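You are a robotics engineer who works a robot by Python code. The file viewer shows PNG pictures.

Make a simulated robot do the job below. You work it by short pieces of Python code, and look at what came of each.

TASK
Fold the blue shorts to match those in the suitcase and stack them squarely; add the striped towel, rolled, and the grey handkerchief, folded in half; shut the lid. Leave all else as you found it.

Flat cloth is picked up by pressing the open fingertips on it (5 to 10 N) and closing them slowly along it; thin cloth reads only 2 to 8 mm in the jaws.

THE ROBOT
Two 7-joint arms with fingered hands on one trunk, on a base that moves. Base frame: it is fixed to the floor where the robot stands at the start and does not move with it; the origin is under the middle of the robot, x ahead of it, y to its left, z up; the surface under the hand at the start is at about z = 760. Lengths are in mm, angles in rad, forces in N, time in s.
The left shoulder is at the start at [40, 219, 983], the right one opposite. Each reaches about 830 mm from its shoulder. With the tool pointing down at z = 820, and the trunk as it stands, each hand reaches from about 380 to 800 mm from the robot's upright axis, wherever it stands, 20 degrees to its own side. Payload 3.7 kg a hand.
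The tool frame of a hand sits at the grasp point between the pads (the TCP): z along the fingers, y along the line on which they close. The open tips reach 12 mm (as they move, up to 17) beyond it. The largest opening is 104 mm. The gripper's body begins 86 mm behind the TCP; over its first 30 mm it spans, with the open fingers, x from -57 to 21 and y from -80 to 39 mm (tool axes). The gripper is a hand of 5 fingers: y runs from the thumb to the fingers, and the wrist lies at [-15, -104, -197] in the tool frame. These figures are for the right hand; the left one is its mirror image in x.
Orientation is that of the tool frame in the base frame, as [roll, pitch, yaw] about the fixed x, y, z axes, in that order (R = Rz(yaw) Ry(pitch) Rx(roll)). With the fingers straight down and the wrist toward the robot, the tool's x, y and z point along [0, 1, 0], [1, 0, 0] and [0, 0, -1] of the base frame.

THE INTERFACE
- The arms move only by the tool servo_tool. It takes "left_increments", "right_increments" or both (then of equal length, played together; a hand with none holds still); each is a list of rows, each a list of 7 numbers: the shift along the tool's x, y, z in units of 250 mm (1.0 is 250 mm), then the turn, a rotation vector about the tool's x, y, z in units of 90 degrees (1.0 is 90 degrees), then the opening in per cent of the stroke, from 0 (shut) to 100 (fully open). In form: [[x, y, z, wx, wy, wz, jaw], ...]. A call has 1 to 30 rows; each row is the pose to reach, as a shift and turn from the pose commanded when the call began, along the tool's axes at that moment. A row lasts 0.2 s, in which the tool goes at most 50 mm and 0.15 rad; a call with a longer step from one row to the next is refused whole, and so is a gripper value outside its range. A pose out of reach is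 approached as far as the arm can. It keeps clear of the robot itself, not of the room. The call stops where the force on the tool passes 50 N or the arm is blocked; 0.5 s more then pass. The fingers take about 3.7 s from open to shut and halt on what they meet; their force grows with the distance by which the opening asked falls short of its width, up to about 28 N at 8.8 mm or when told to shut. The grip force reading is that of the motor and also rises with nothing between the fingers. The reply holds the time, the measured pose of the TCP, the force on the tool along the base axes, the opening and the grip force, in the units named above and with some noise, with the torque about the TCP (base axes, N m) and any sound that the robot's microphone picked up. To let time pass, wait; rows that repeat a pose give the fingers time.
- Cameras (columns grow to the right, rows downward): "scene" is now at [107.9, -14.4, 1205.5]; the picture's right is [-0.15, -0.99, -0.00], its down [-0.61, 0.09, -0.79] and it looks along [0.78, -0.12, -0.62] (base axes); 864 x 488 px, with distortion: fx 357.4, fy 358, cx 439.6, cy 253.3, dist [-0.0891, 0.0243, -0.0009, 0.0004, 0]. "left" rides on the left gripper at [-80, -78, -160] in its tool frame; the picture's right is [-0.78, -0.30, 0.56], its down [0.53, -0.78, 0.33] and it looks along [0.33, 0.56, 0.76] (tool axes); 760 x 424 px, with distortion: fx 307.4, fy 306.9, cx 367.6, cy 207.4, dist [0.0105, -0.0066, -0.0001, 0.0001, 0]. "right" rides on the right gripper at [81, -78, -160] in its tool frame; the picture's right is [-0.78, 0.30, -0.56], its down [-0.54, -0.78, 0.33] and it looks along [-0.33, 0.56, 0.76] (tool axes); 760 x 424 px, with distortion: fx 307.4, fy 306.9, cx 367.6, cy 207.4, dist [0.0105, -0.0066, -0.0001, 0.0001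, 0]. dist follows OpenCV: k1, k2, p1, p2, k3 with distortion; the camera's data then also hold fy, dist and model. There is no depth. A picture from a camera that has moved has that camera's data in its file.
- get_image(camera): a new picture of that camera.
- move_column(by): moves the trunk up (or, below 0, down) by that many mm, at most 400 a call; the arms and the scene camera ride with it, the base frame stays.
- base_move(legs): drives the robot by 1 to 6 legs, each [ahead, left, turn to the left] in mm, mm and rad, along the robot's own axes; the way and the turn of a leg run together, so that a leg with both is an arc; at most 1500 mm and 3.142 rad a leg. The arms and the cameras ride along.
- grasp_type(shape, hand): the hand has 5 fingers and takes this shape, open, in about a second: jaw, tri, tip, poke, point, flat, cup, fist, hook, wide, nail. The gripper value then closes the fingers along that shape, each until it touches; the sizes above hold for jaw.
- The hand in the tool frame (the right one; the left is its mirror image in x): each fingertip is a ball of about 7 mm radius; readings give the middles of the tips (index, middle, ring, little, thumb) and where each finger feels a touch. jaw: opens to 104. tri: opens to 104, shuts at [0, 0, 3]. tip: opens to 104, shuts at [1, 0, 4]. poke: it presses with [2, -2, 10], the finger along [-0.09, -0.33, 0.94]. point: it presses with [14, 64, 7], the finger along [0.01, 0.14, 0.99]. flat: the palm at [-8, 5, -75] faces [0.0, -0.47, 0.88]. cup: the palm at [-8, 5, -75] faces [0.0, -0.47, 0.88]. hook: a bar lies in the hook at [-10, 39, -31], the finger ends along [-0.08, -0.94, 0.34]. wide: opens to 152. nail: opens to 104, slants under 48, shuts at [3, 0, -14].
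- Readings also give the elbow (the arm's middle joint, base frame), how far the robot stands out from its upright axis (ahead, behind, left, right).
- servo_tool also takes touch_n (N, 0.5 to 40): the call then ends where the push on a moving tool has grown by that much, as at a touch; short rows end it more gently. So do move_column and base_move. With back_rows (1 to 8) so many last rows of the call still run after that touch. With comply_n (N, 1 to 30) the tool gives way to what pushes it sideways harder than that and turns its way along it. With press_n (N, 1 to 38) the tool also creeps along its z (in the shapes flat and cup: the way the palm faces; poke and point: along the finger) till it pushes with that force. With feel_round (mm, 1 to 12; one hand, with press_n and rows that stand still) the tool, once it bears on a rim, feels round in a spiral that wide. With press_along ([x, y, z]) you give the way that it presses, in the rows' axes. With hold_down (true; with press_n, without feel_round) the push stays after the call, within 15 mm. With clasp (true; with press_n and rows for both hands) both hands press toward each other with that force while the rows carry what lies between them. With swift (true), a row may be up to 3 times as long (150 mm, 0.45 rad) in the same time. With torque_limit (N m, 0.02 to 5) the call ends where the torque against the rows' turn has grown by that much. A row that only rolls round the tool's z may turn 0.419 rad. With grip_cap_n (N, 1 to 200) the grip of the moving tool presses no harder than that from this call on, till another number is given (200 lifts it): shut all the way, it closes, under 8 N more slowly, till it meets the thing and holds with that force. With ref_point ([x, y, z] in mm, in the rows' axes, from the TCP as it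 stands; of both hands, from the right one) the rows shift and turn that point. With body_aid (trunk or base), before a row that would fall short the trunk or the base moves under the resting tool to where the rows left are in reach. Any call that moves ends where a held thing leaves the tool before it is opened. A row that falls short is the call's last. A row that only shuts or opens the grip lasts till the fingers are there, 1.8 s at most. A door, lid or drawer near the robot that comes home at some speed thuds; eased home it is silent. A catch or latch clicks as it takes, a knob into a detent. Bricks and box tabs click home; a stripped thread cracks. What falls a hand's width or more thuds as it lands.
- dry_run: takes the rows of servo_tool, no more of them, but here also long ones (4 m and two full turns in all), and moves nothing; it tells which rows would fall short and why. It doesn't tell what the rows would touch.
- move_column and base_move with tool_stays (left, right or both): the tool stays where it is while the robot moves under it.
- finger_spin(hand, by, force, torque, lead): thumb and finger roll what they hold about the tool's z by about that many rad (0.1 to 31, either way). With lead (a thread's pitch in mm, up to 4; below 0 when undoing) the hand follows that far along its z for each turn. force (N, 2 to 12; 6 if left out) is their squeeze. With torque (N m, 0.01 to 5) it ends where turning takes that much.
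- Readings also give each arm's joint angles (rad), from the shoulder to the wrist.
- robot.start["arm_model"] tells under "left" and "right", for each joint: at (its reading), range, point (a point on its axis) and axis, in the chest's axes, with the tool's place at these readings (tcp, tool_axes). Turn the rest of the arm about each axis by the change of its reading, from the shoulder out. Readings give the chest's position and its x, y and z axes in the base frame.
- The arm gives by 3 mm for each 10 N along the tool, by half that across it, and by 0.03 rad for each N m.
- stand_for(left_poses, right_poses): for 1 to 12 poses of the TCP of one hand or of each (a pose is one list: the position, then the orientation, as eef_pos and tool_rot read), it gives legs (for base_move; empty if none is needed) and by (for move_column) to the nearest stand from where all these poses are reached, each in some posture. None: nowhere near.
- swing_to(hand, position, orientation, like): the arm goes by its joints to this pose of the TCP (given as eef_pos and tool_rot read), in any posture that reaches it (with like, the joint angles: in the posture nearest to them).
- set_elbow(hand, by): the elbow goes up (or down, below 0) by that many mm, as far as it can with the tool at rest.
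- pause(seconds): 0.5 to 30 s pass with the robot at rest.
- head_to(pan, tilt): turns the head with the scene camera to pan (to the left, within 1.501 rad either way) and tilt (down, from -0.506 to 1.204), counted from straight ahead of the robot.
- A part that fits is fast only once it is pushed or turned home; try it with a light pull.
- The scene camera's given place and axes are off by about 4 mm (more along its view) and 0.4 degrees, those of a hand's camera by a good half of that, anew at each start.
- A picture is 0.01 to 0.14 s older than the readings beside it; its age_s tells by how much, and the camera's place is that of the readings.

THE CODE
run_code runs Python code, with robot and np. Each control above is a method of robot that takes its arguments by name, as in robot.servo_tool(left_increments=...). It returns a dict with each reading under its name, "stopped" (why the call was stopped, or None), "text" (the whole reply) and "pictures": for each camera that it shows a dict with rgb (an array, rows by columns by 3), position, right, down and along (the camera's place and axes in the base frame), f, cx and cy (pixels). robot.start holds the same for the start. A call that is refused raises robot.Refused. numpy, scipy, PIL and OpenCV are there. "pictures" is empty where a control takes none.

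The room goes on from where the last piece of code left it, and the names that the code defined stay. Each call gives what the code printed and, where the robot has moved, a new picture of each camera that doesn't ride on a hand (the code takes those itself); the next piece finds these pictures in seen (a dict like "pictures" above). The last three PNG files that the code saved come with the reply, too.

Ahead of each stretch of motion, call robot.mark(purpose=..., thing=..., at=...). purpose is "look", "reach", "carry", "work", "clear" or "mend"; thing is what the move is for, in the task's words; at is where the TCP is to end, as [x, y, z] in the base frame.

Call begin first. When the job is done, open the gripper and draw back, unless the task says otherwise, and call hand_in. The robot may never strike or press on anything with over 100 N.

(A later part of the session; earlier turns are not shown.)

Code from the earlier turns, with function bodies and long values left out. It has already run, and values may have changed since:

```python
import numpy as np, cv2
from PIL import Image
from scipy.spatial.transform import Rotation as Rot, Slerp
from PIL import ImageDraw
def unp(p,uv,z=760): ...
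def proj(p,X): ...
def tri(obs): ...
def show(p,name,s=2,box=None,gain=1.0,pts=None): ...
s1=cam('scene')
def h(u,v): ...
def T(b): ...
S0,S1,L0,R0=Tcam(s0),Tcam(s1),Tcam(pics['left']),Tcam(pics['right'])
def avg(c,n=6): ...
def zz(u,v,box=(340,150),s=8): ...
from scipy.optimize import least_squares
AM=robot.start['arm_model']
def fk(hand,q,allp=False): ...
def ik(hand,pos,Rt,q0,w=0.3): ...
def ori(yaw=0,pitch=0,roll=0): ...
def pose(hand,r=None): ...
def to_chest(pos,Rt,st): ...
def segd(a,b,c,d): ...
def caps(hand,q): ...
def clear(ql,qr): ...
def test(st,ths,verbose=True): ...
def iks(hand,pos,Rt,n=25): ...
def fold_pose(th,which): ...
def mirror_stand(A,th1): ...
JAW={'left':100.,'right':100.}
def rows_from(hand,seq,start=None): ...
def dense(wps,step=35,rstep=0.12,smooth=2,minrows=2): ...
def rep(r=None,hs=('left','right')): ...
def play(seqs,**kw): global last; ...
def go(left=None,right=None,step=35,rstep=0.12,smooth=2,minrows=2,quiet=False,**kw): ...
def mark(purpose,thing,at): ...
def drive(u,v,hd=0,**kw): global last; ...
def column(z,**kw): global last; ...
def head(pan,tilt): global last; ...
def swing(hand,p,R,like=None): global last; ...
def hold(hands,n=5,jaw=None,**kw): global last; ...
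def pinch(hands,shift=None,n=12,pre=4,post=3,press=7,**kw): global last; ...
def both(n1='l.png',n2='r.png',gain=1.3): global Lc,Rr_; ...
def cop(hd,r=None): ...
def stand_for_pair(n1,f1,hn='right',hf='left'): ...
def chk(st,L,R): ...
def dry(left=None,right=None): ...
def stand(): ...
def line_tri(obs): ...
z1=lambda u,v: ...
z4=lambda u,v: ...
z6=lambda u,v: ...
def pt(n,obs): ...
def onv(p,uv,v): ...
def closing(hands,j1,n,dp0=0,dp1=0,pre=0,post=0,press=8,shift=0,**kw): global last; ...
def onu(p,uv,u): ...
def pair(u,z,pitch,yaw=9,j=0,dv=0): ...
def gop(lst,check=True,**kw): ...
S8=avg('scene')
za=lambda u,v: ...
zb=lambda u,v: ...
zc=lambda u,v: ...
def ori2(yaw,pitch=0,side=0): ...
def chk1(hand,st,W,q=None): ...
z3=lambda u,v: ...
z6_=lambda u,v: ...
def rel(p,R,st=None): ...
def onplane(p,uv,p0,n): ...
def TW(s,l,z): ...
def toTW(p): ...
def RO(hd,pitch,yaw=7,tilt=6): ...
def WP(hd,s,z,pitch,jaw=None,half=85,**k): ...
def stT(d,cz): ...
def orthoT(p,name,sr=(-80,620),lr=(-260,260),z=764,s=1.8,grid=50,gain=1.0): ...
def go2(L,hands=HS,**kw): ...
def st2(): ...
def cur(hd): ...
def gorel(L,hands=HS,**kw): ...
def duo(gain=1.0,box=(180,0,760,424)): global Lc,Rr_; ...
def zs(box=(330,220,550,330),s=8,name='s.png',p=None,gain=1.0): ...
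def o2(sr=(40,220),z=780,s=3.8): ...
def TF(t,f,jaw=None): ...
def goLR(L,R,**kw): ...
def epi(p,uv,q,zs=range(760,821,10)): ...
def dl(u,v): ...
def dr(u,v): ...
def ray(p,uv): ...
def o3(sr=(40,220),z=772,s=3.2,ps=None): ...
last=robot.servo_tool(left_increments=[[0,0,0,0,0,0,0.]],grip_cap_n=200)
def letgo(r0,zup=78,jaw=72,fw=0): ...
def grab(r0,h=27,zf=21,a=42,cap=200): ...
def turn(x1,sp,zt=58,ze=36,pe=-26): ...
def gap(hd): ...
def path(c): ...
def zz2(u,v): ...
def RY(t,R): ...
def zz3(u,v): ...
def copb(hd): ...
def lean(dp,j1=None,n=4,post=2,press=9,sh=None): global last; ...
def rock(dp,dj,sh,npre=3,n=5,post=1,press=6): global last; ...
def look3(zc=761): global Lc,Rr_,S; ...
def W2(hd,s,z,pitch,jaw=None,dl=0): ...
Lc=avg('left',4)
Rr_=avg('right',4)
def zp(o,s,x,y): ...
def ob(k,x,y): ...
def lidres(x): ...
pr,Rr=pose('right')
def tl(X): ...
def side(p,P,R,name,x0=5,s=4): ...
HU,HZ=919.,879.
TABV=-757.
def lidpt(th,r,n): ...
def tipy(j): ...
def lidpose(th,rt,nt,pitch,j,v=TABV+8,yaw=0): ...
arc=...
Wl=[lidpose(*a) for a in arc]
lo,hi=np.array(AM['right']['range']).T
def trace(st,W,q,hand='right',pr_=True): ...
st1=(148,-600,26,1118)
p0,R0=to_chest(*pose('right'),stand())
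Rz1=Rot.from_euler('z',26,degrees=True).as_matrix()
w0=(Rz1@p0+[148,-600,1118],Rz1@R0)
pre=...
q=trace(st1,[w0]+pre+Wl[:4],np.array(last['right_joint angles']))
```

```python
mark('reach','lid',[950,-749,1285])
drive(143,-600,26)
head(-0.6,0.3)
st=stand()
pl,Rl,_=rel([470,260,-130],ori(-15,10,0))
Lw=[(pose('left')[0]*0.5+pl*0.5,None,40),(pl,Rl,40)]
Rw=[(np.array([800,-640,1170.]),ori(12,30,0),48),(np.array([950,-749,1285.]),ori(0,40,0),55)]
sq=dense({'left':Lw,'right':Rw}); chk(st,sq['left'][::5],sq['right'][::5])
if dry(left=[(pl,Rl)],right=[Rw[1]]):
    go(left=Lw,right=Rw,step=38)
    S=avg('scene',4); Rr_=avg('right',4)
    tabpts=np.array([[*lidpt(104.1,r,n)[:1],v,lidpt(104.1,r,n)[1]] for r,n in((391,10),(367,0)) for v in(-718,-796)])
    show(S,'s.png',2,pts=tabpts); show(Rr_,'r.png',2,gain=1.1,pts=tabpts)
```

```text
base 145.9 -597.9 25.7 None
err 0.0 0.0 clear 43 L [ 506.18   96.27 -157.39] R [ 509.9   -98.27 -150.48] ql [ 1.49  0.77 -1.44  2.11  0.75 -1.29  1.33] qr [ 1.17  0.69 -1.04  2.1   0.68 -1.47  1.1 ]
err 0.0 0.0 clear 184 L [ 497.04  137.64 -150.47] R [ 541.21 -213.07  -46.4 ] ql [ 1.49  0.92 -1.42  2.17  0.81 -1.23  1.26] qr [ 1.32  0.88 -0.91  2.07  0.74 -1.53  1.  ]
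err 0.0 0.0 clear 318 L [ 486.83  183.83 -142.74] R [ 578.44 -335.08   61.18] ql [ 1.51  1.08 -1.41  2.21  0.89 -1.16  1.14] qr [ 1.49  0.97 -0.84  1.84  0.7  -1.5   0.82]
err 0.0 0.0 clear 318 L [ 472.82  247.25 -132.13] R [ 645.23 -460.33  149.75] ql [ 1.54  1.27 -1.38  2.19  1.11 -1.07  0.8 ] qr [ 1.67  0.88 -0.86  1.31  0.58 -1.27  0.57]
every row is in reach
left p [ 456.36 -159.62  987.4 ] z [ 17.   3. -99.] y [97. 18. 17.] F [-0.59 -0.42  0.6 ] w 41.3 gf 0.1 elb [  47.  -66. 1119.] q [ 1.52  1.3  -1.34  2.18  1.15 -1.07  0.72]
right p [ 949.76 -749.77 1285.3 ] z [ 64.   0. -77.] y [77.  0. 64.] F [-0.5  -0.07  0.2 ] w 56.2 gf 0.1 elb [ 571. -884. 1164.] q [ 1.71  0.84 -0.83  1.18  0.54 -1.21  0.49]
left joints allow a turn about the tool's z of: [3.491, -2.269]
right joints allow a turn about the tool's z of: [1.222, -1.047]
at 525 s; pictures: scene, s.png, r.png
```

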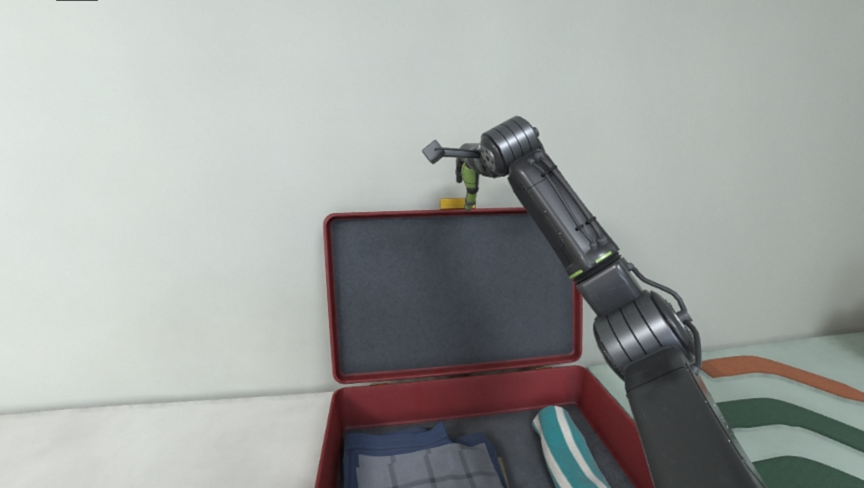

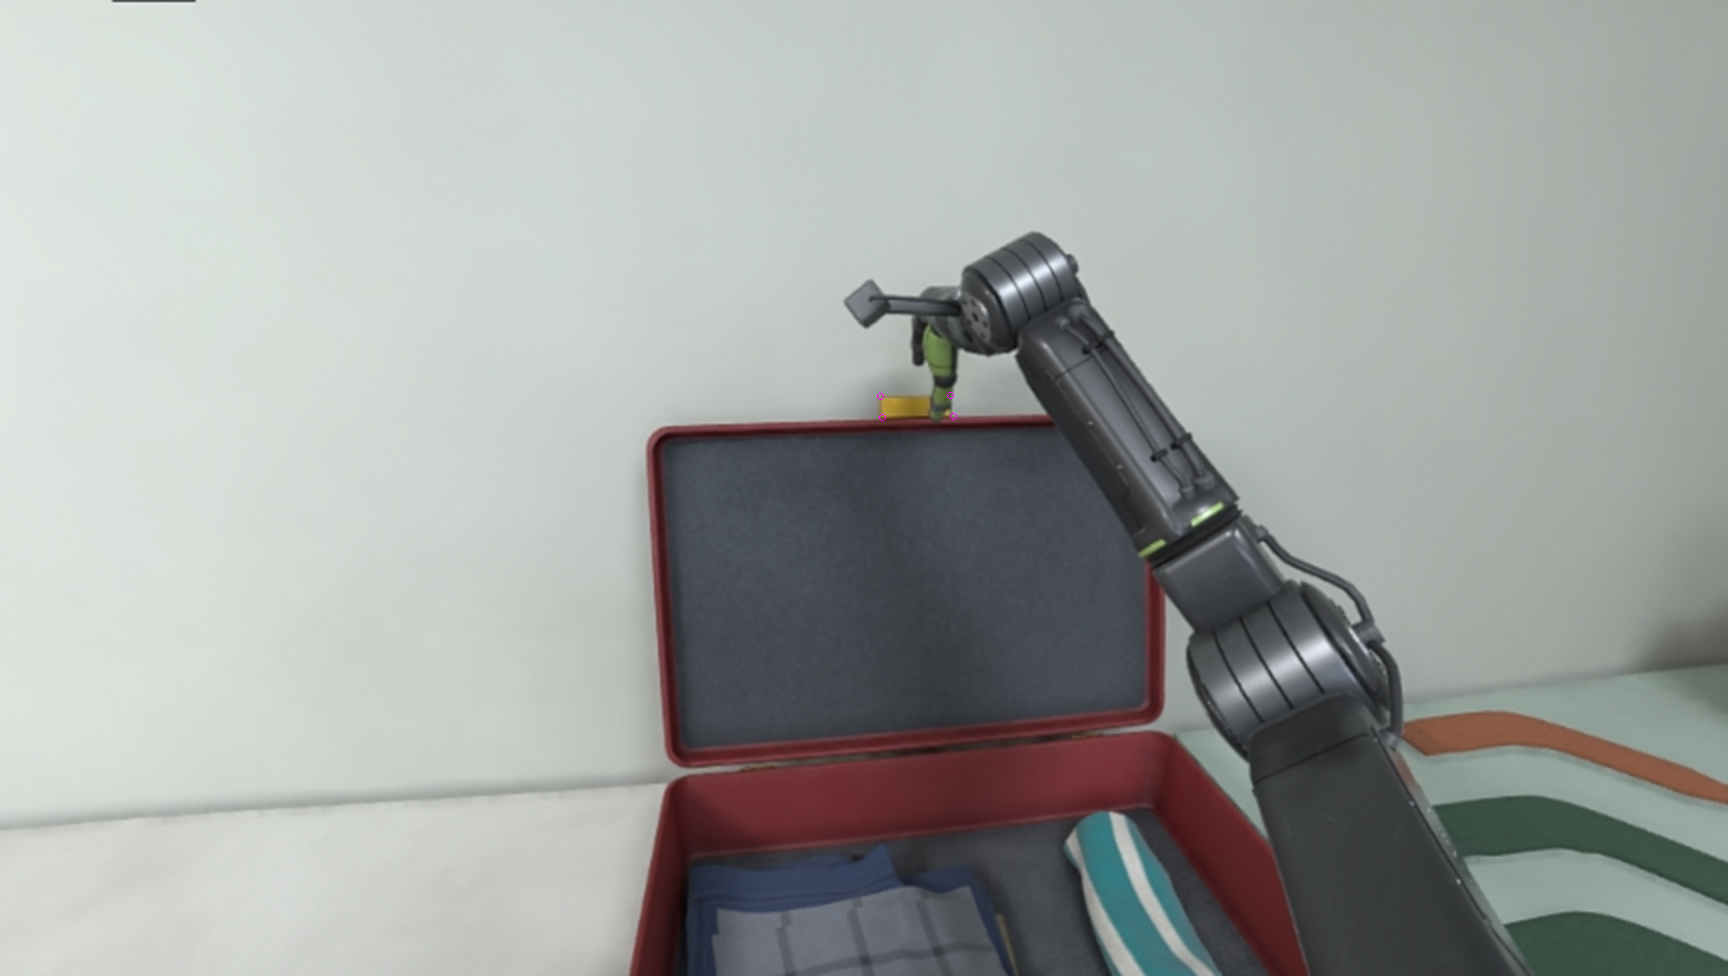

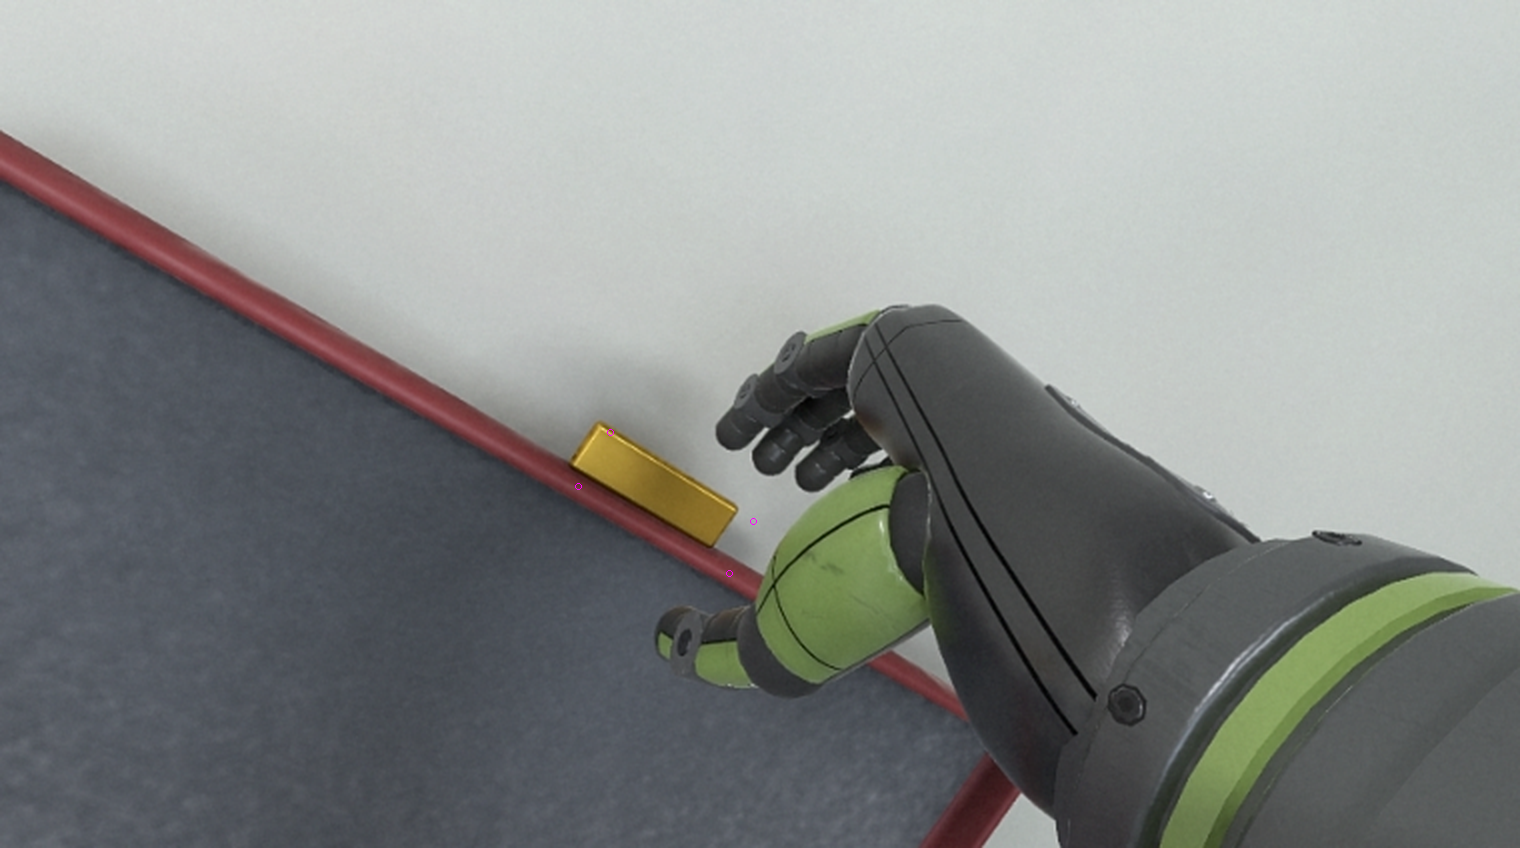

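```python
for a,b,nm in [((601,422),(739,509),'tip'),((569,463),(712,547),'base')]:
    f=lambda x:np.r_[proj(Rr_,np.array([x[0],x[1]+39.5,x[2]]))[0]-h(*a),proj(Rr_,np.array([x[0],x[1]-39.5,x[2]]))[0]-h(*b)]
    s_=least_squares(f,[1028,-757,1261]); print(nm,s_.x,s_.fun.round(1))
print(tri([(Rr_,h(601,422)),(S,h(881,397))]),tri([(Rr_,h(739,509)),(S,h(952,396))]))
print(last['right_fingertips'])
def handcaps(j):
    d=0.52*(j-40)
    F=[(27.5+d,4),(33+d*.8,-10),(37+d*.5,-35),(30,-62)]; Tn=[(-28.4-d,3),(-36-d*.75,-18),(-41-d*.35,-45),(-30,-70)]
    return np.array(F),np.array(Tn)
lidpoly=[(340,18),(360,18),(360,0),(367,0),(367,10),(391,10),(391,18),(367,18),(367,24),(250,24),(250,18)]
def lidsamples(th):
    P=np.array([lidpt(th,*x) for x in lidpoly]); return np.vstack([np.linspace(P[i],P[(i+1)%len(P)],25) for i in range(len(P))])
def dists(w,th):
    p,R,j=w; Ls=lidsamples(th); out=[]
    for C,rad in zip(handcaps(j),(7.3,8)):
        Wd=np.array([(p+R@np.array([0,c[0],c[1]]))[[0,2]] for c in C]); pts=np.vstack([np.linspace(Wd[i],Wd[i+1],15) for i in range(3)])
        out.append(np.min(np.linalg.norm(pts[:,None]-Ls[None],axis=2))-rad)
    return out
def plot(ws,ths,name):
    I=Image.new('RGB',(1500,1150),'white'); d=ImageDraw.Draw(I); s=2.3
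    X=lambda q:((q[0]-450)*s,(1350-q[1])*s)
    d.rectangle([X((554,877)),X((562,800))],fill='darkred')
    for w,th in zip(ws,ths):
        p,R,j=w; d.polygon([X(lidpt(th,*x)) for x in lidpoly],fill='red')
        for C,col in zip(handcaps(j),('gray','green')):
            Wd=[X((p+R@np.array([0,c[0],c[1]]))[[0,2]]) for c in C]; d.line(Wd,fill=col,width=int(15*s),joint='curve'); q=Wd[0]; d.ellipse([q[0]-7.5*s,q[1]-7.5*s,q[0]+7.5*s,q[1]+7.5*s],fill=col)
    I.save(name)
arc=[(104.1,331,-3,38,50),(90,335,-6,40,48),(78,340,-4,43,46),(62,346,-1,47,45),(45,349,-4,52,45),(30,350,-7,56,45),(15,350,-9,60,45),(6,350,-10,62,45),(0,379,0,63,45)]
Wl=[lidpose(*a) for a in arc]
for a,w in zip(arc,Wl): print(a,w[0].round(),np.round(dists(w,a[0]),1))
plot(Wl,[a[0] for a in arc],'a.png')
```

```text
tip [1042.74 -754.64 1256.83] [-0.1  0.2  0.1 -0.2]
base [1034.08 -752.74 1236.31] [-0.   0.1  0.  -0.1]
(array([1040.71, -717.77, 1257.99]), [2.9850018976761574, 2.9850018976760295]) (array([1056.46, -803.36, 1253.22]), [3.227020689343185, 3.2270206893433375])
[[6.2, 34.2, 4.6], [-10.3, 35.2, 4.1], [-27.8, 34.6, 1.2], [-43.0, 36.8, -12.2], [-0.7, -36.9, 3.0]]
(104.1, 331, -3, 38, 50) [1025. -749. 1229.] [ 3.9 13.1]
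(90, 335, -6, 40, 48) [ 938. -749. 1244.] [ 8.7 16. ]
(78, 340, -4, 43, 46) [ 866. -749. 1241.] [16.8  9.7]
(62, 346, -1, 47, 45) [ 774. -749. 1215.] [25.8  1.3]
(45, 349, -4, 52, 45) [ 683. -749. 1155.] [25.5  0.3]
(30, 350, -7, 56, 45) [ 623. -749. 1080.] [22.7  1.3]
(15, 350, -9, 60, 45) [ 586. -749.  993.] [18.5  1.6]
(6, 350, -10, 62, 45) [ 576. -749.  937.] [15.1  0.9]
(0, 379, 0, 63, 45) [ 545. -749.  910.] [22.8  0.1]
at 525 s; pictures: a.png
```

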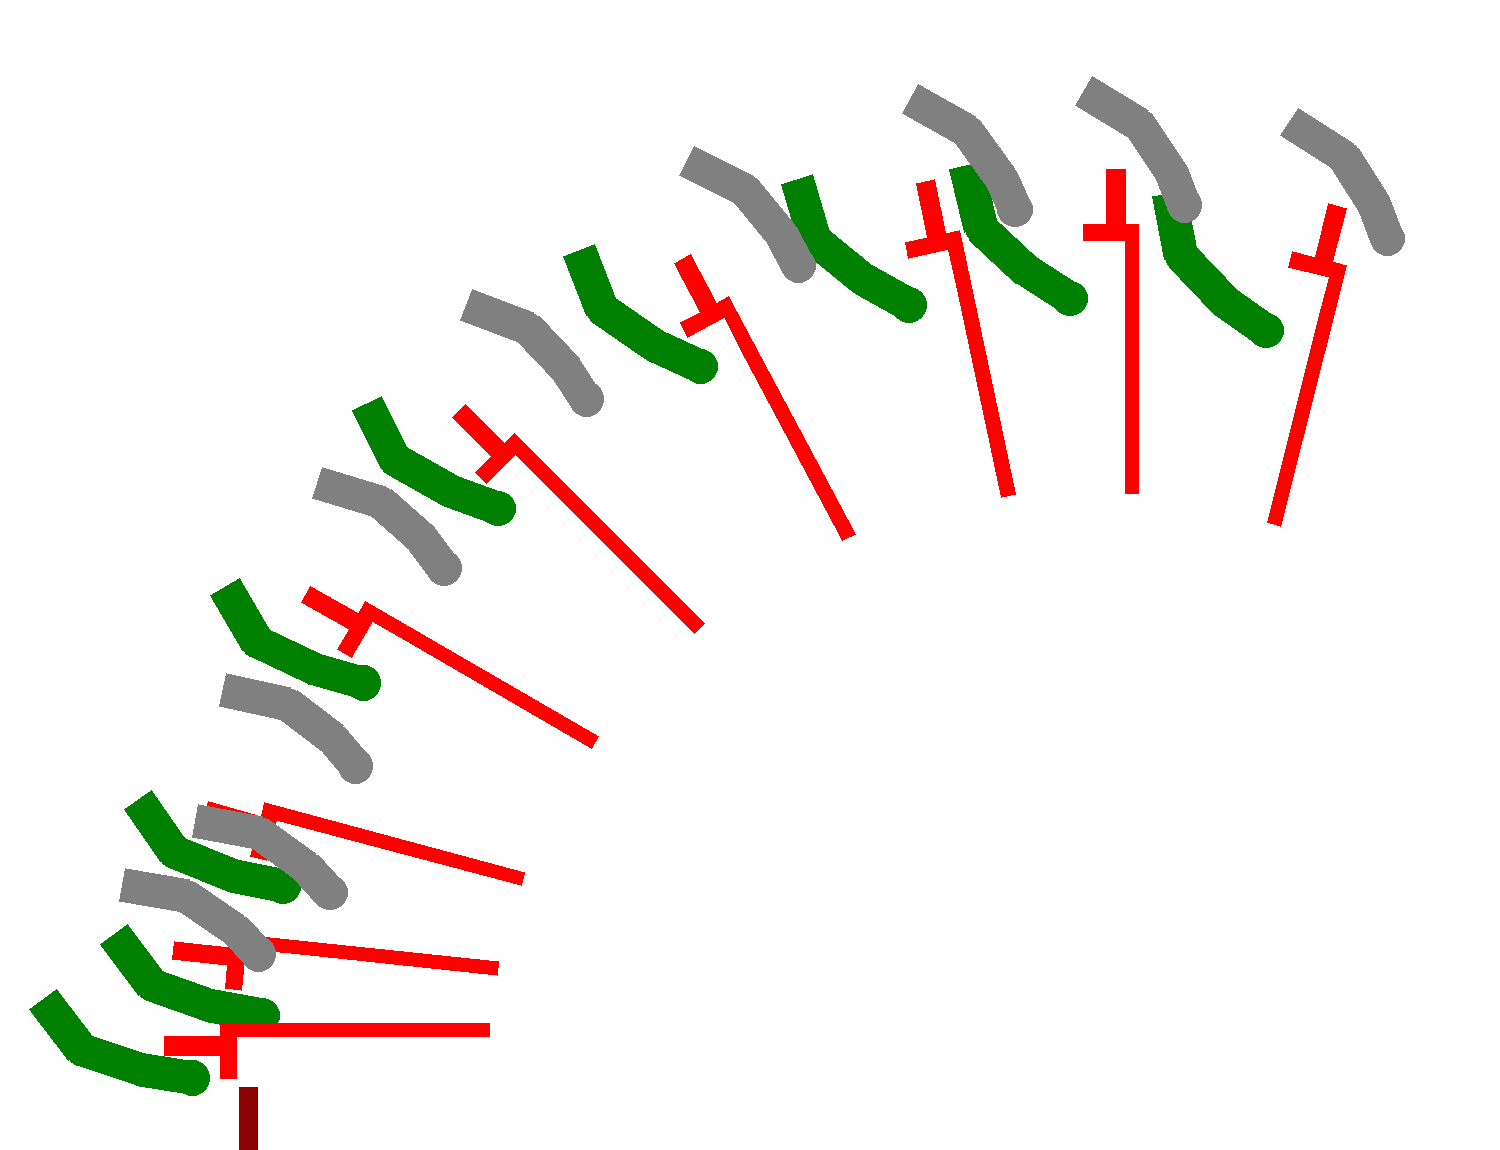

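```python
def fpose(fu,fz,pitch,j,v=-746):
    R=ori(0,pitch,0); return (np.array([fu,v,fz])-R@np.array([0,tipy(j)-0.8,4.]),R,j)
Wa=[fpose(1040,1290,38,70),fpose(1064,1278,38,70),fpose(1064,1247,38,68)]
for w in Wa: print(w[0].round(),np.round(dists(w,104.1),1),np.round(dists(w,106),1))
if dry(right=Wa):
    mark('reach','lid',Wa[-1][0])
    go(right=Wa,step=13)
    S=avg('scene',3); Rr_=avg('right',4)
    show(Rr_,'r.png',3,box=(200,80,560,424),gain=1.1); show(S,'s.png',5,box=(380,120,560,260))
```

```text
[1003. -746. 1267.] [23.4 31.8] [25.1 43.8]
[1027. -746. 1255.] [26.7  9.9] [20.4 19.9]
[1028. -746. 1224.] [ 9.9 14.4] [ 2.7 25.1]
every row is in reach
right p [1028.89 -746.47 1224.1 ] z [ 62.   0. -78.] y [78. -0. 62.] F [-0.54  0.02  0.  ] w 71.8 gf 0.0 elb [ 584. -837. 1161.] q [ 1.68  0.68 -0.83  0.76  0.52 -0.92  0.39]
right joints allow a turn about the tool's z of: [0.698, -0.524]
at 528 s; pictures: scene, r.png, s.png
```

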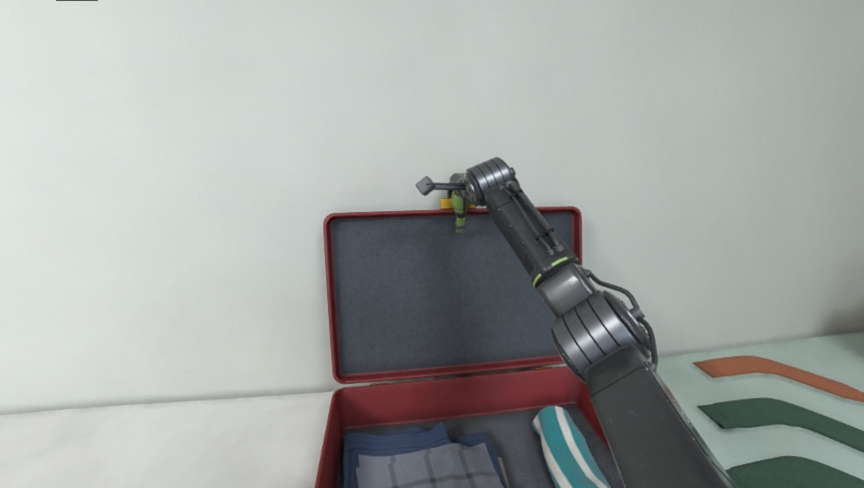

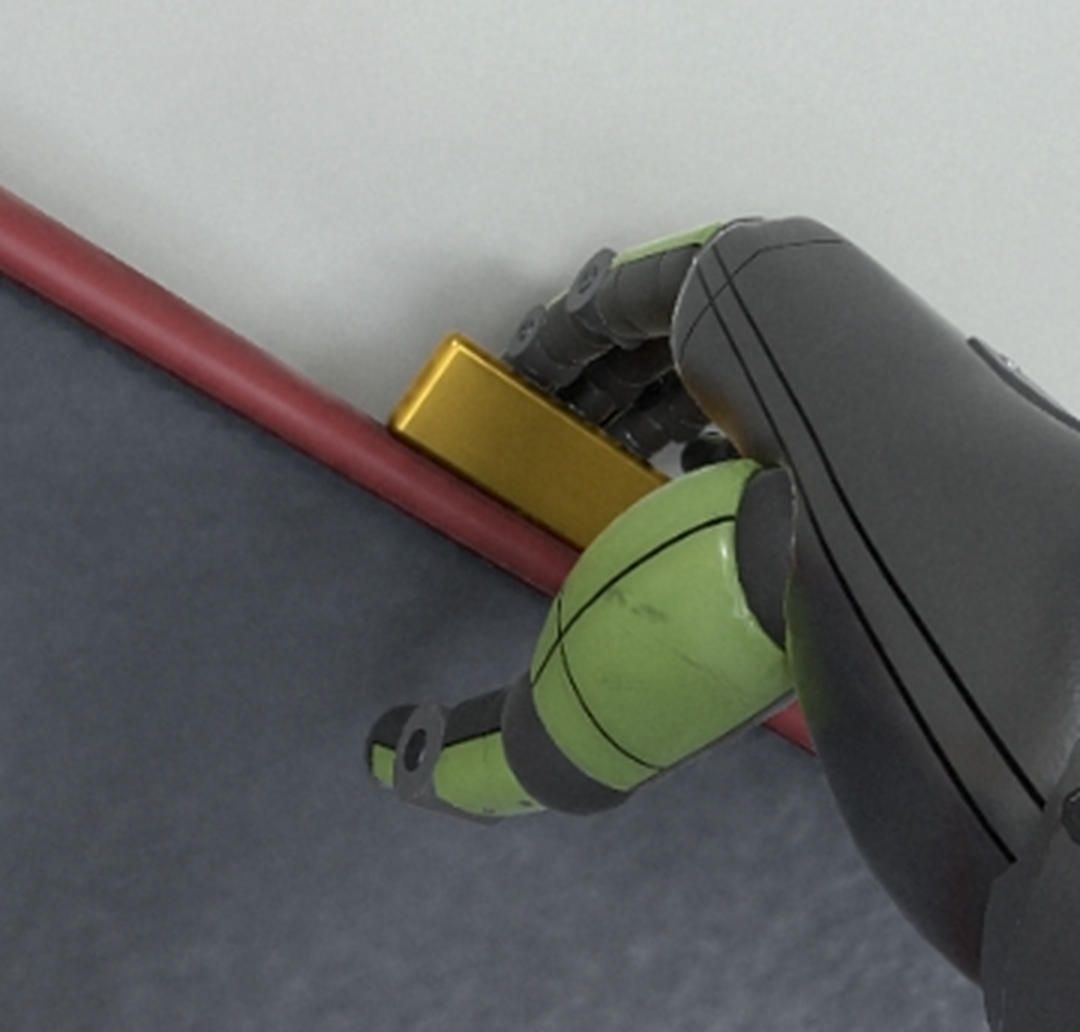

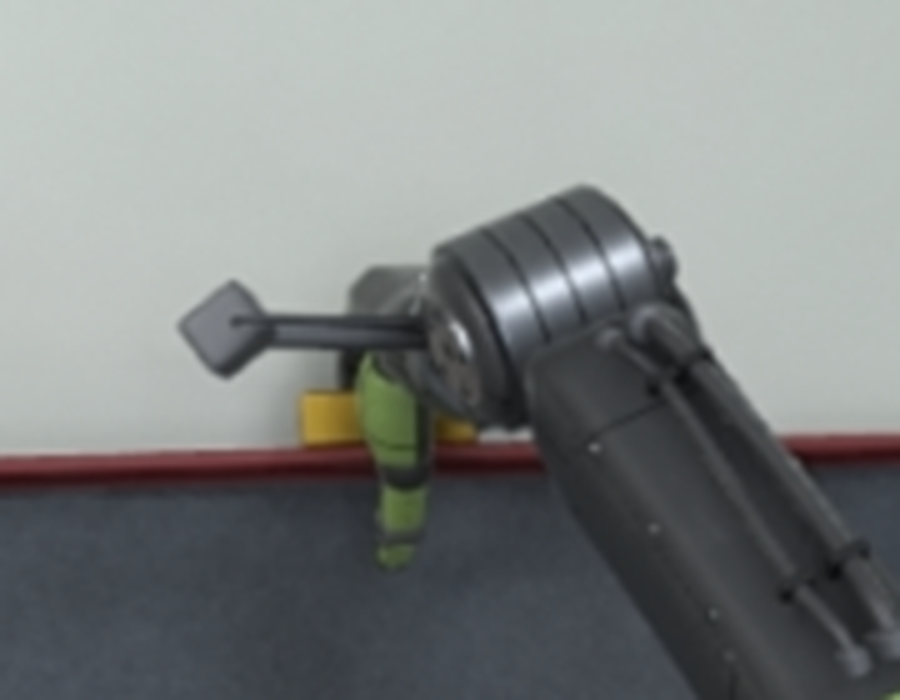

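```python
c0=np.array([949.76,-749.77,1285.3])+ori(0,40,0)@np.array([81,-78,-160.])
def tri2(c0,X0,p,uv):
    A=np.zeros((3,3));b=np.zeros(3)
    for c,d in ((c0,(X0-c0)/np.linalg.norm(X0-c0)),(np.array(p['position']),ray(p,uv))):
        M=np.eye(3)-np.outer(d,d);A+=M;b+=M@c
    return np.linalg.solve(A,b)
print('tab tip L',tri2(c0,np.array([1042.74,-715.14,1256.83]),Rr_,zp((200,80),3,455,336)),'base L',tri2(c0,np.array([1034.08,-713.24,1236.31]),Rr_,zp((200,80),3,390,430)))
F0=T(last['right_wrist_force'])
def lp(th,rt,nt,pitch,j): return lidpose(th,rt,nt,pitch,j,v=-747)
Wb=[lp(103,327,-4,38,54),lp(96,330,-4,39,48),lp(90,333,-3,40,45)]
for w,t in zip(Wb,(103,96,90)): print(w[0].round(),np.round(dists(w,t),1))
if dry(right=Wb):
    mark('work','lid',Wb[-1][0])
    go(right=Wb,step=11); print(T(last['right_wrist_force'])-F0,last.get('right_touch'))
    Rr_=avg('right',3); show(Rr_,'r.png',2,gain=1.1)
```

```text
tab tip L [1048.48 -716.56 1254.22] base L [1035.17 -714.1  1234.75]
[1018. -747. 1228.] [ 4.3 14.1]
[ 976. -747. 1236.] [ 4.5 14. ]
[ 940. -747. 1241.] [ 7.6 13. ]
every row is in reach
right p [ 939.86 -746.38 1240.7 ] z [ 64.  -0. -77.] y [77. -0. 64.] F [0.53 0.61 1.1 ] w 46.2 gf 0.1 elb [ 564. -907. 1135.] q [ 1.58  0.92 -0.83  1.34  0.53 -1.22  0.61]
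right_touch: [-, -, -, [-44.4, 29.1, -20.2], -]
right joints allow a turn about the tool's z of: [1.571, -1.396]
[1.06 0.59 1.1 ] [None, None, None, [-44.4, 29.1, -20.2], None]
at 530 s; pictures: scene, r.png
```

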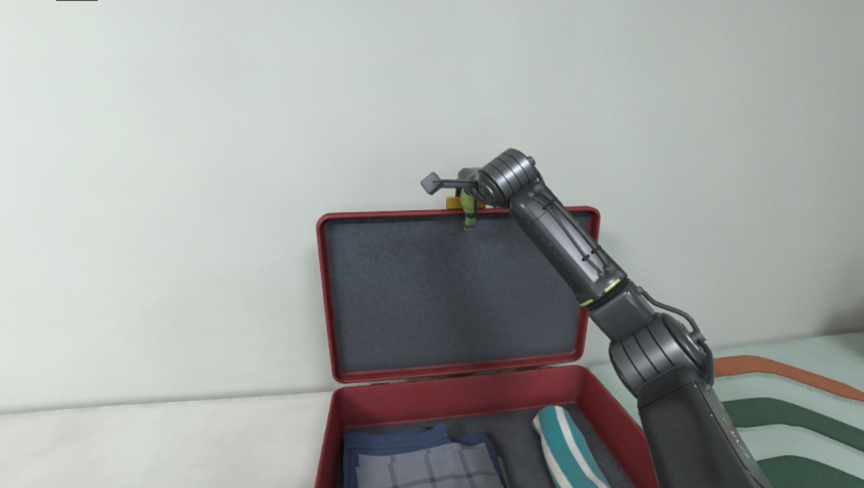

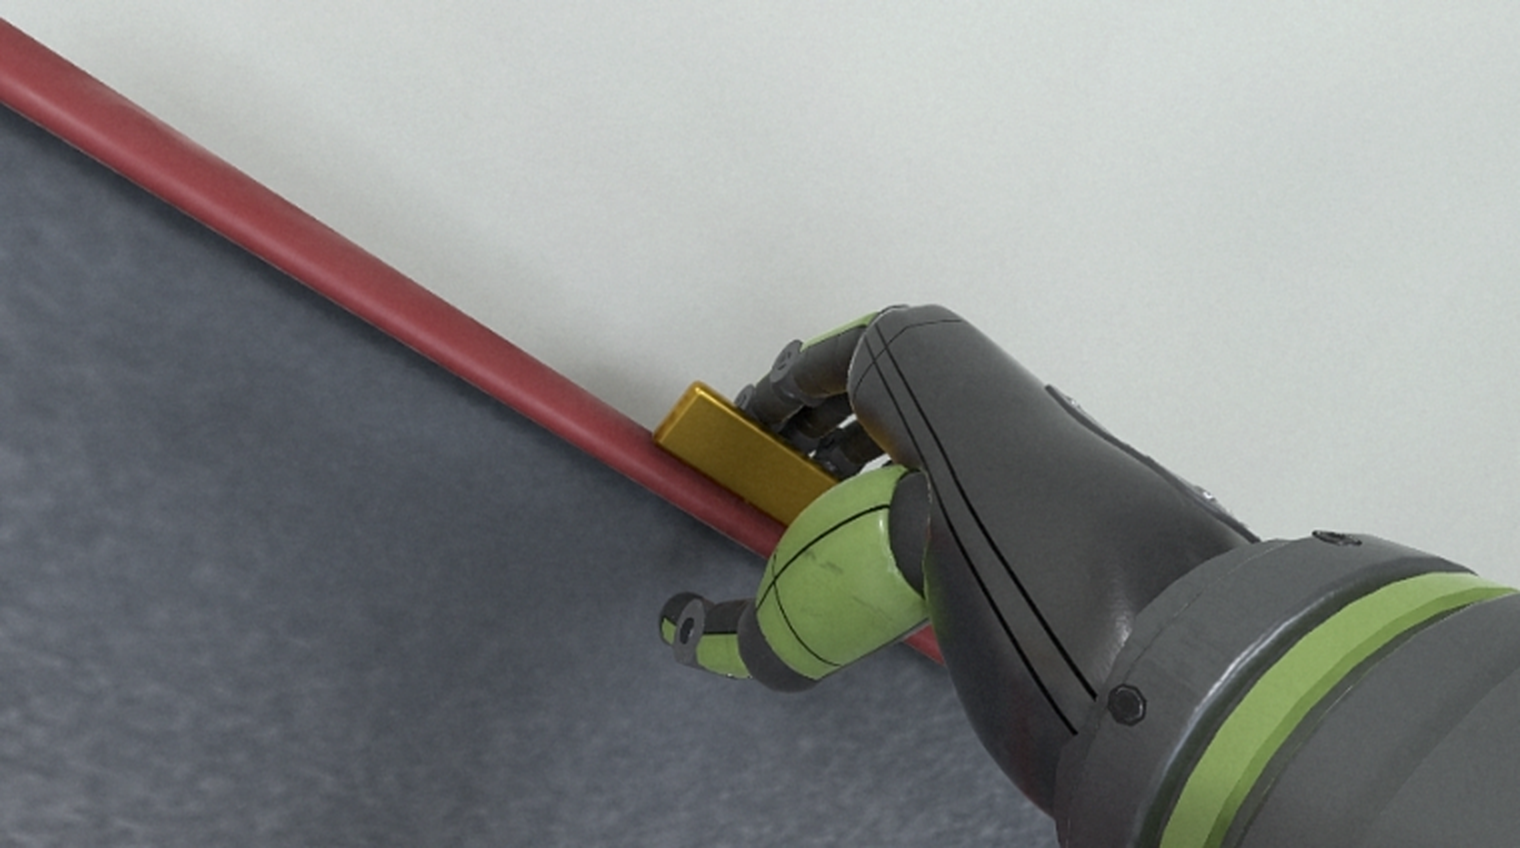

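```python
Wc=[lp(83,336,-2,41,43),lp(74,340,0,43,41),lp(64,343,1,46,40)]
for w,t in zip(Wc,(83,74,64)): print(w[0].round(),np.round(dists(w,t),1))
if dry(right=Wc):
    mark('work','lid',Wc[-1][0])
    go(right=Wc,step=14); print(T(last['right_wrist_force'])-F0,last.get('right_touch'))
    Rr_=avg('right',3); show(Rr_,'r.png',2,gain=1.1)
```

```text
[ 898. -747. 1241.] [12.4 12. ]
[ 845. -747. 1234.] [19.   6.5]
[ 786. -747. 1217.] [22.6  2.2]
every row is in reach
right p [ 785.62 -747.32 1216.  ] z [ 72.  -0. -69.] y [69.  0. 72.] F [0.15 0.48 0.1 ] w 42.4 gf 0.0 elb [ 504. -996. 1114.] q [ 1.4   1.26 -0.76  2.11  0.53 -1.48  0.97]
right_touch: [-, -, -, -, [0.8, -26.7, -8.4]]
right joints allow a turn about the tool's z of: [0.698, -3.84]
[0.69 0.46 0.1 ] [None, None, None, None, [0.8, -26.7, -8.4]]
at 534 s; pictures: scene, r.png
```

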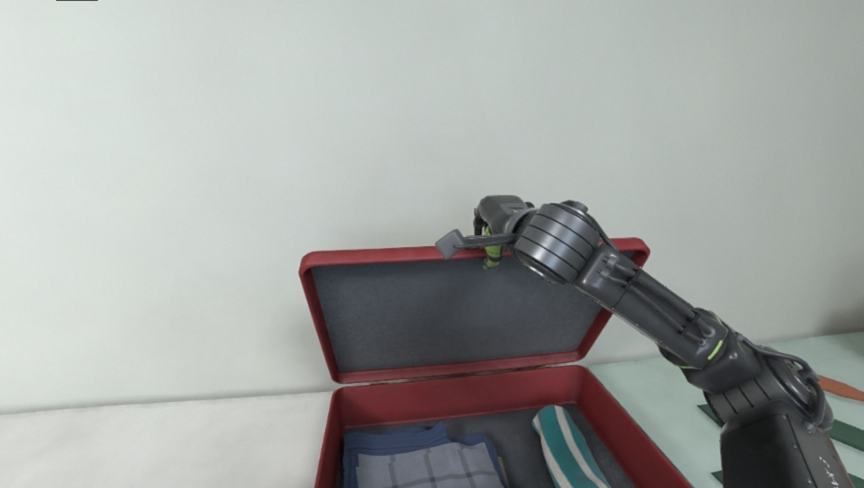

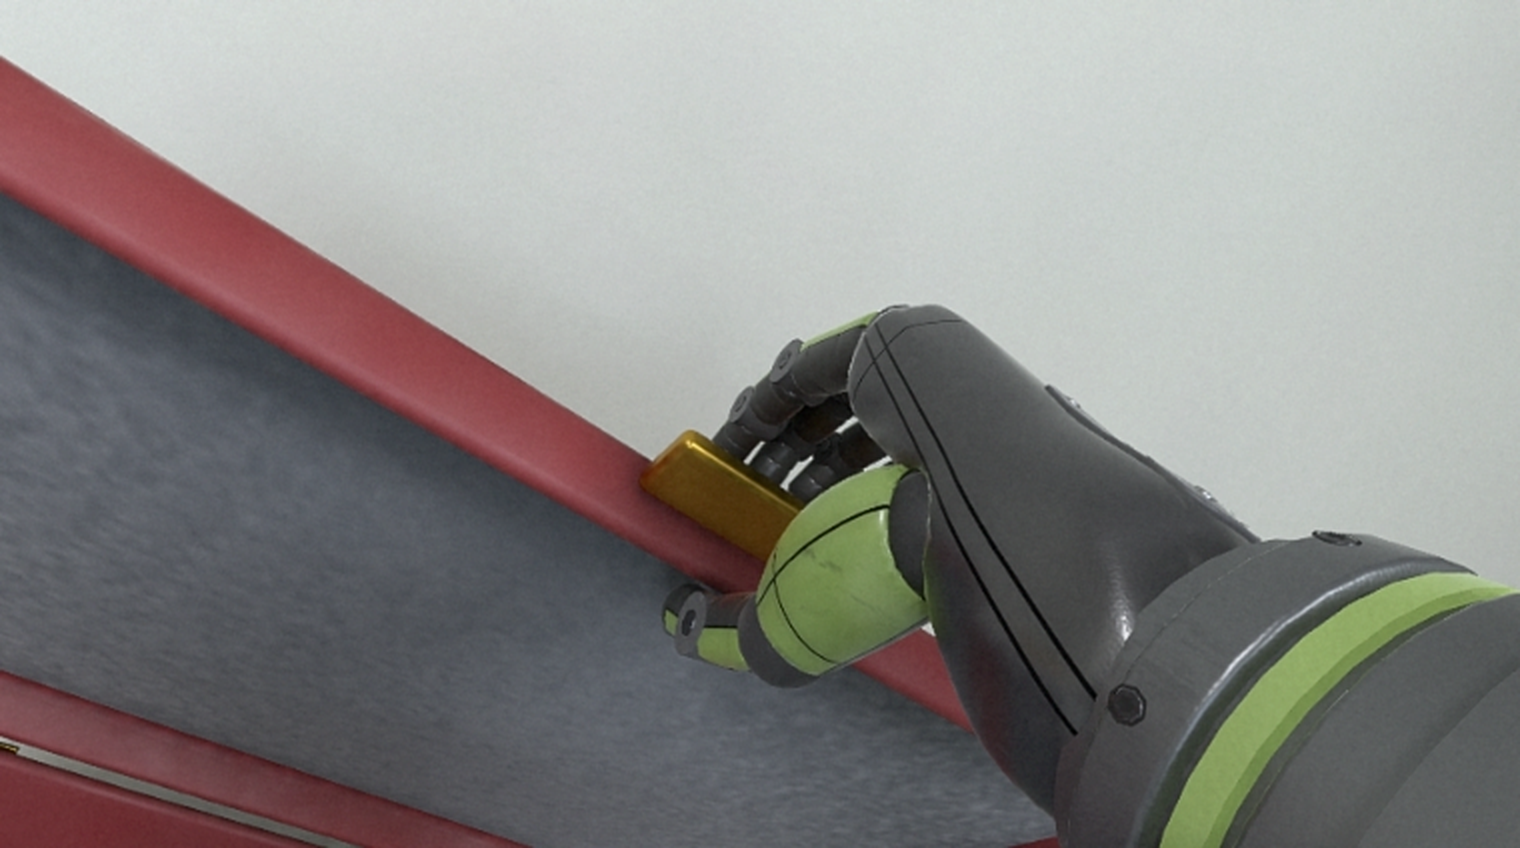

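```python
mark('work','lid',pose('right')[0])
drive(-35,-610,14,tool_stays='right')
rep(last,('right',))
head(-0.42,0.55)
Rr_=avg('right',3); show(Rr_,'r.png',2,gain=1.1)
S=avg('scene',3)
pts=np.array([[554,-500,877],[554,-1000,877],[919,-565,879],[919,-950,879],[554,-500,762],[554,-1000,762]],float); show(S,'s.png',2,pts=pts)
```

```text
base -42.1 -605.6 14.2 None
right p [ 785.5  -746.09 1216.3 ] z [ 72.  -0. -69.] y [69.  0. 72.] F [-0.39  0.5  -0.3 ] w 41.6 gf 0.2 elb [ 359. -902. 1131.] q [ 1.56  0.58 -0.93  1.1   0.36 -0.93  0.71]
right_touch: [-, -, -, -, [0.2, -26.6, -8.6]]
at 539 s; pictures: scene, r.png, s.png
```

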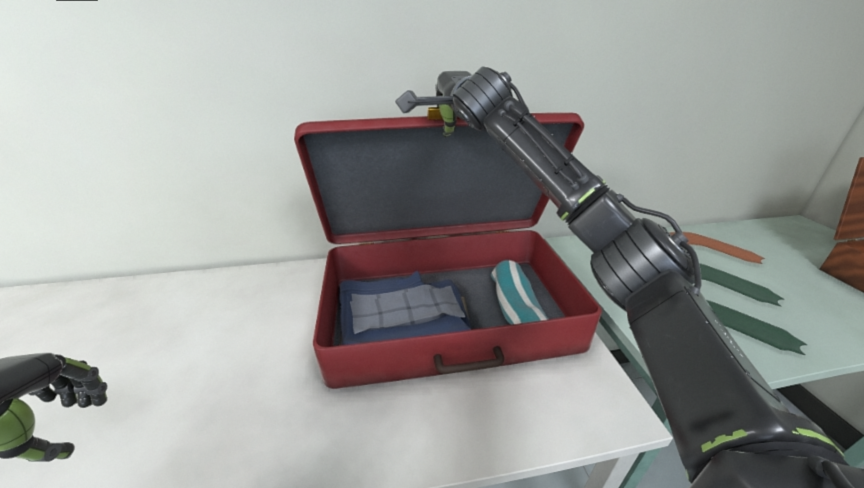

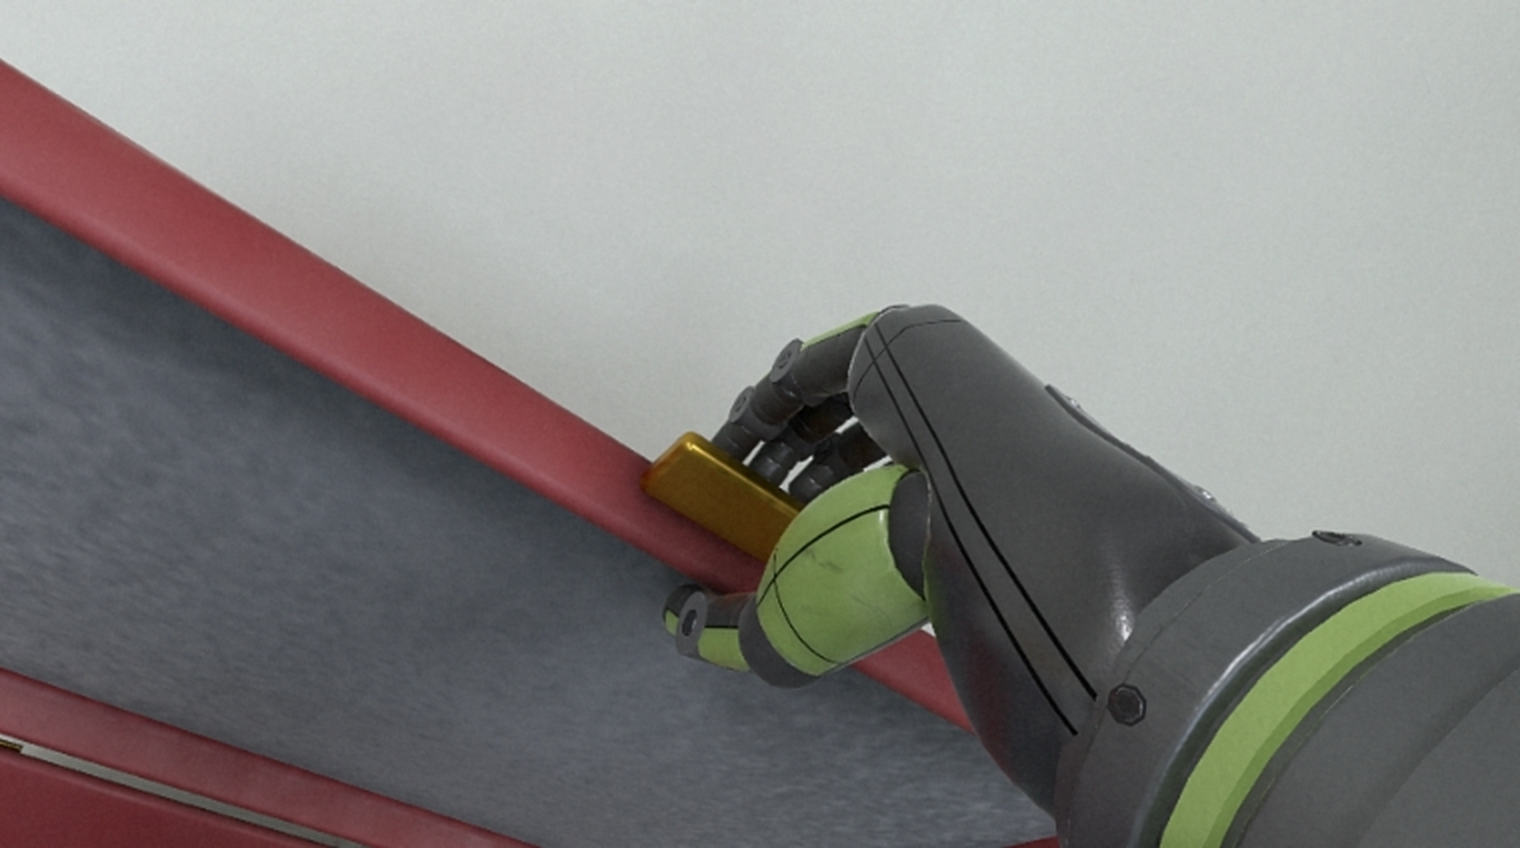

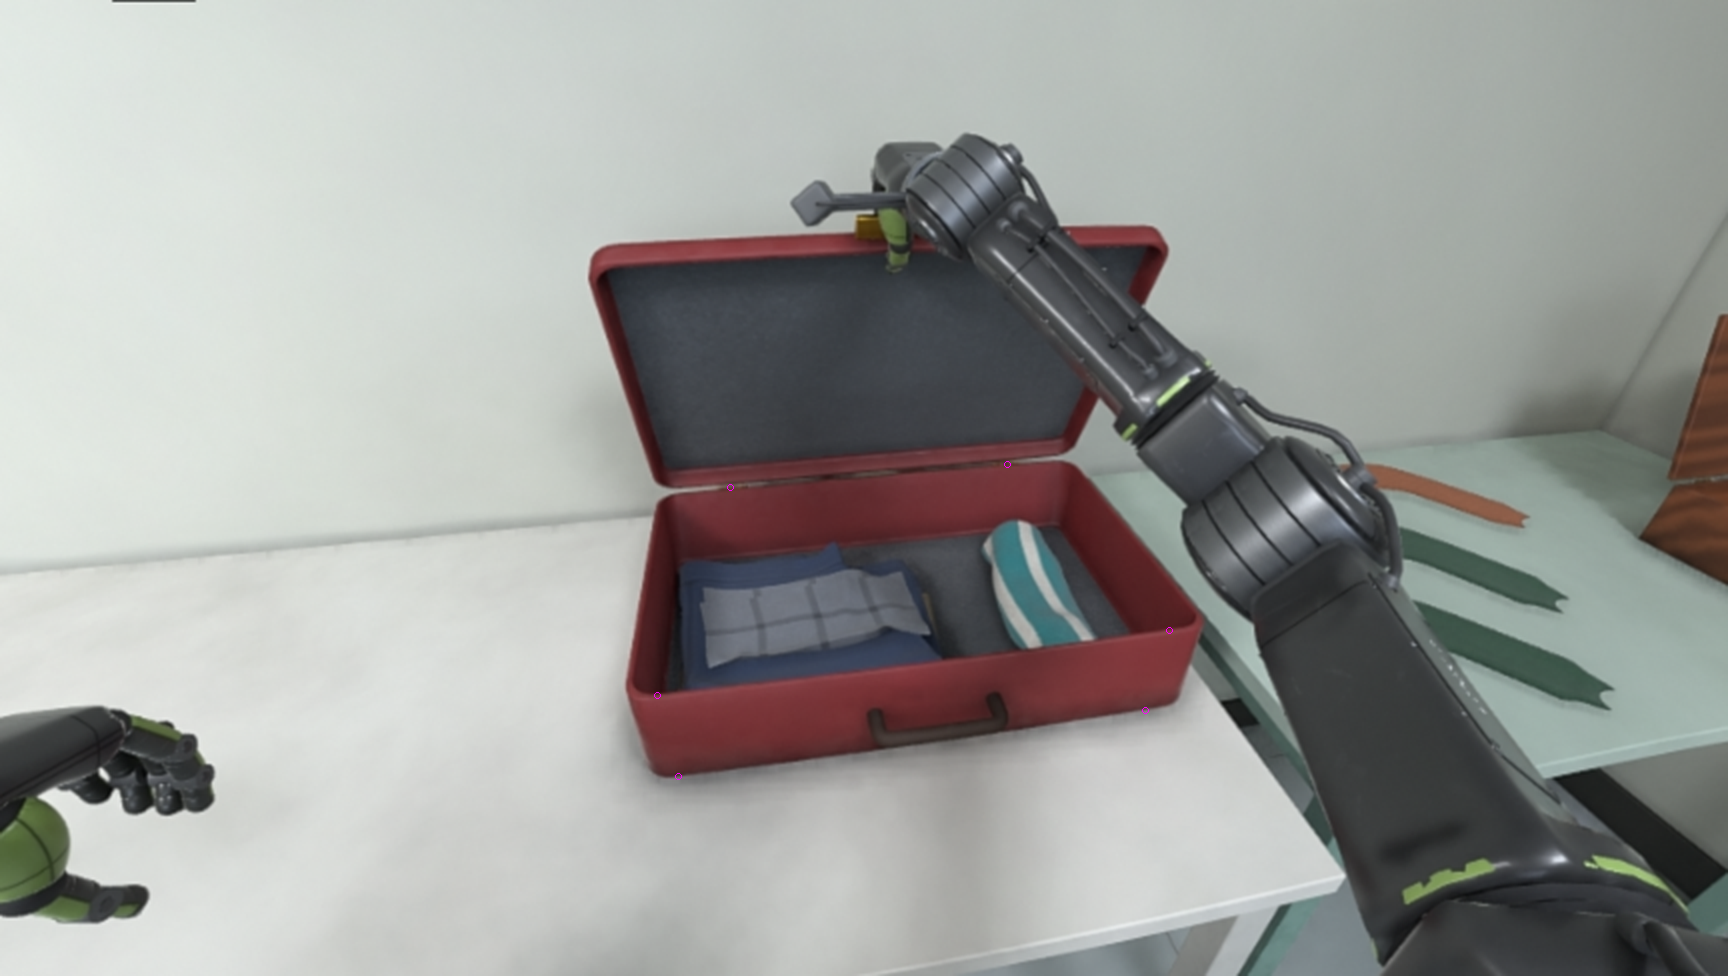

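```python
ths=[55,46,37,28,19,12,7]
Wd=[lp(t,343,np.interp(t,[7,30,64],[-10,-7,1]),np.interp(t,[7,64],[63,46]),42) for t in ths]
for w,t in zip(Wd,ths): print(w[0].round(),np.round(dists(w,t),1))
if dry(right=Wd):
    mark('work','lid',Wd[-1][0])
    go(right=Wd,step=20); print(T(last['right_wrist_force'])-F0,last.get('right_touch'),last['right_fingertips'])
    Rr_=avg('right',4); show(Rr_,'r.png',2,gain=1.2)
    S=avg('scene',3); show(S,'s.png',2)
```

```text
[ 737. -747. 1190.] [24.2  2.2]
[ 692. -747. 1154.] [23.2  2.5]
[ 653. -747. 1112.] [21.3  2.9]
[ 622. -747. 1065.] [19.1  3.2]
[ 599. -747. 1014.] [17.   2.6]
[ 587. -747.  972.] [14.8  2.2]
[ 582. -747.  941.] [12.9  1.3]
every row is in reach
right p [ 582.15 -746.71  941.1 ] z [ 89.   0. -45.] y [45.  0. 89.] F [-1.98  0.79 -2.  ] w 44.0 gf 0.1 elb [  231. -1026.   966.] q [ 0.6   0.96 -1.03  2.03 -0.79 -1.19  1.7 ]
right_touch: [-, -, -, -, [0.9, -31.3, -22.7]]
right joints allow a turn about the tool's z of: [3.316, -5.411]
[-1.44  0.76 -2.  ] [None, None, None, None, [0.9, -31.3, -22.7]] [[5.8, 27.5, 3.8], [-10.7, 28.8, 4.2], [-27.2, 28.9, -0.2], [-41.4, 31.9, -11.5], [-0.7, -29.1, 2.7]]
at 544 s; pictures: scene, r.png, s.png
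```

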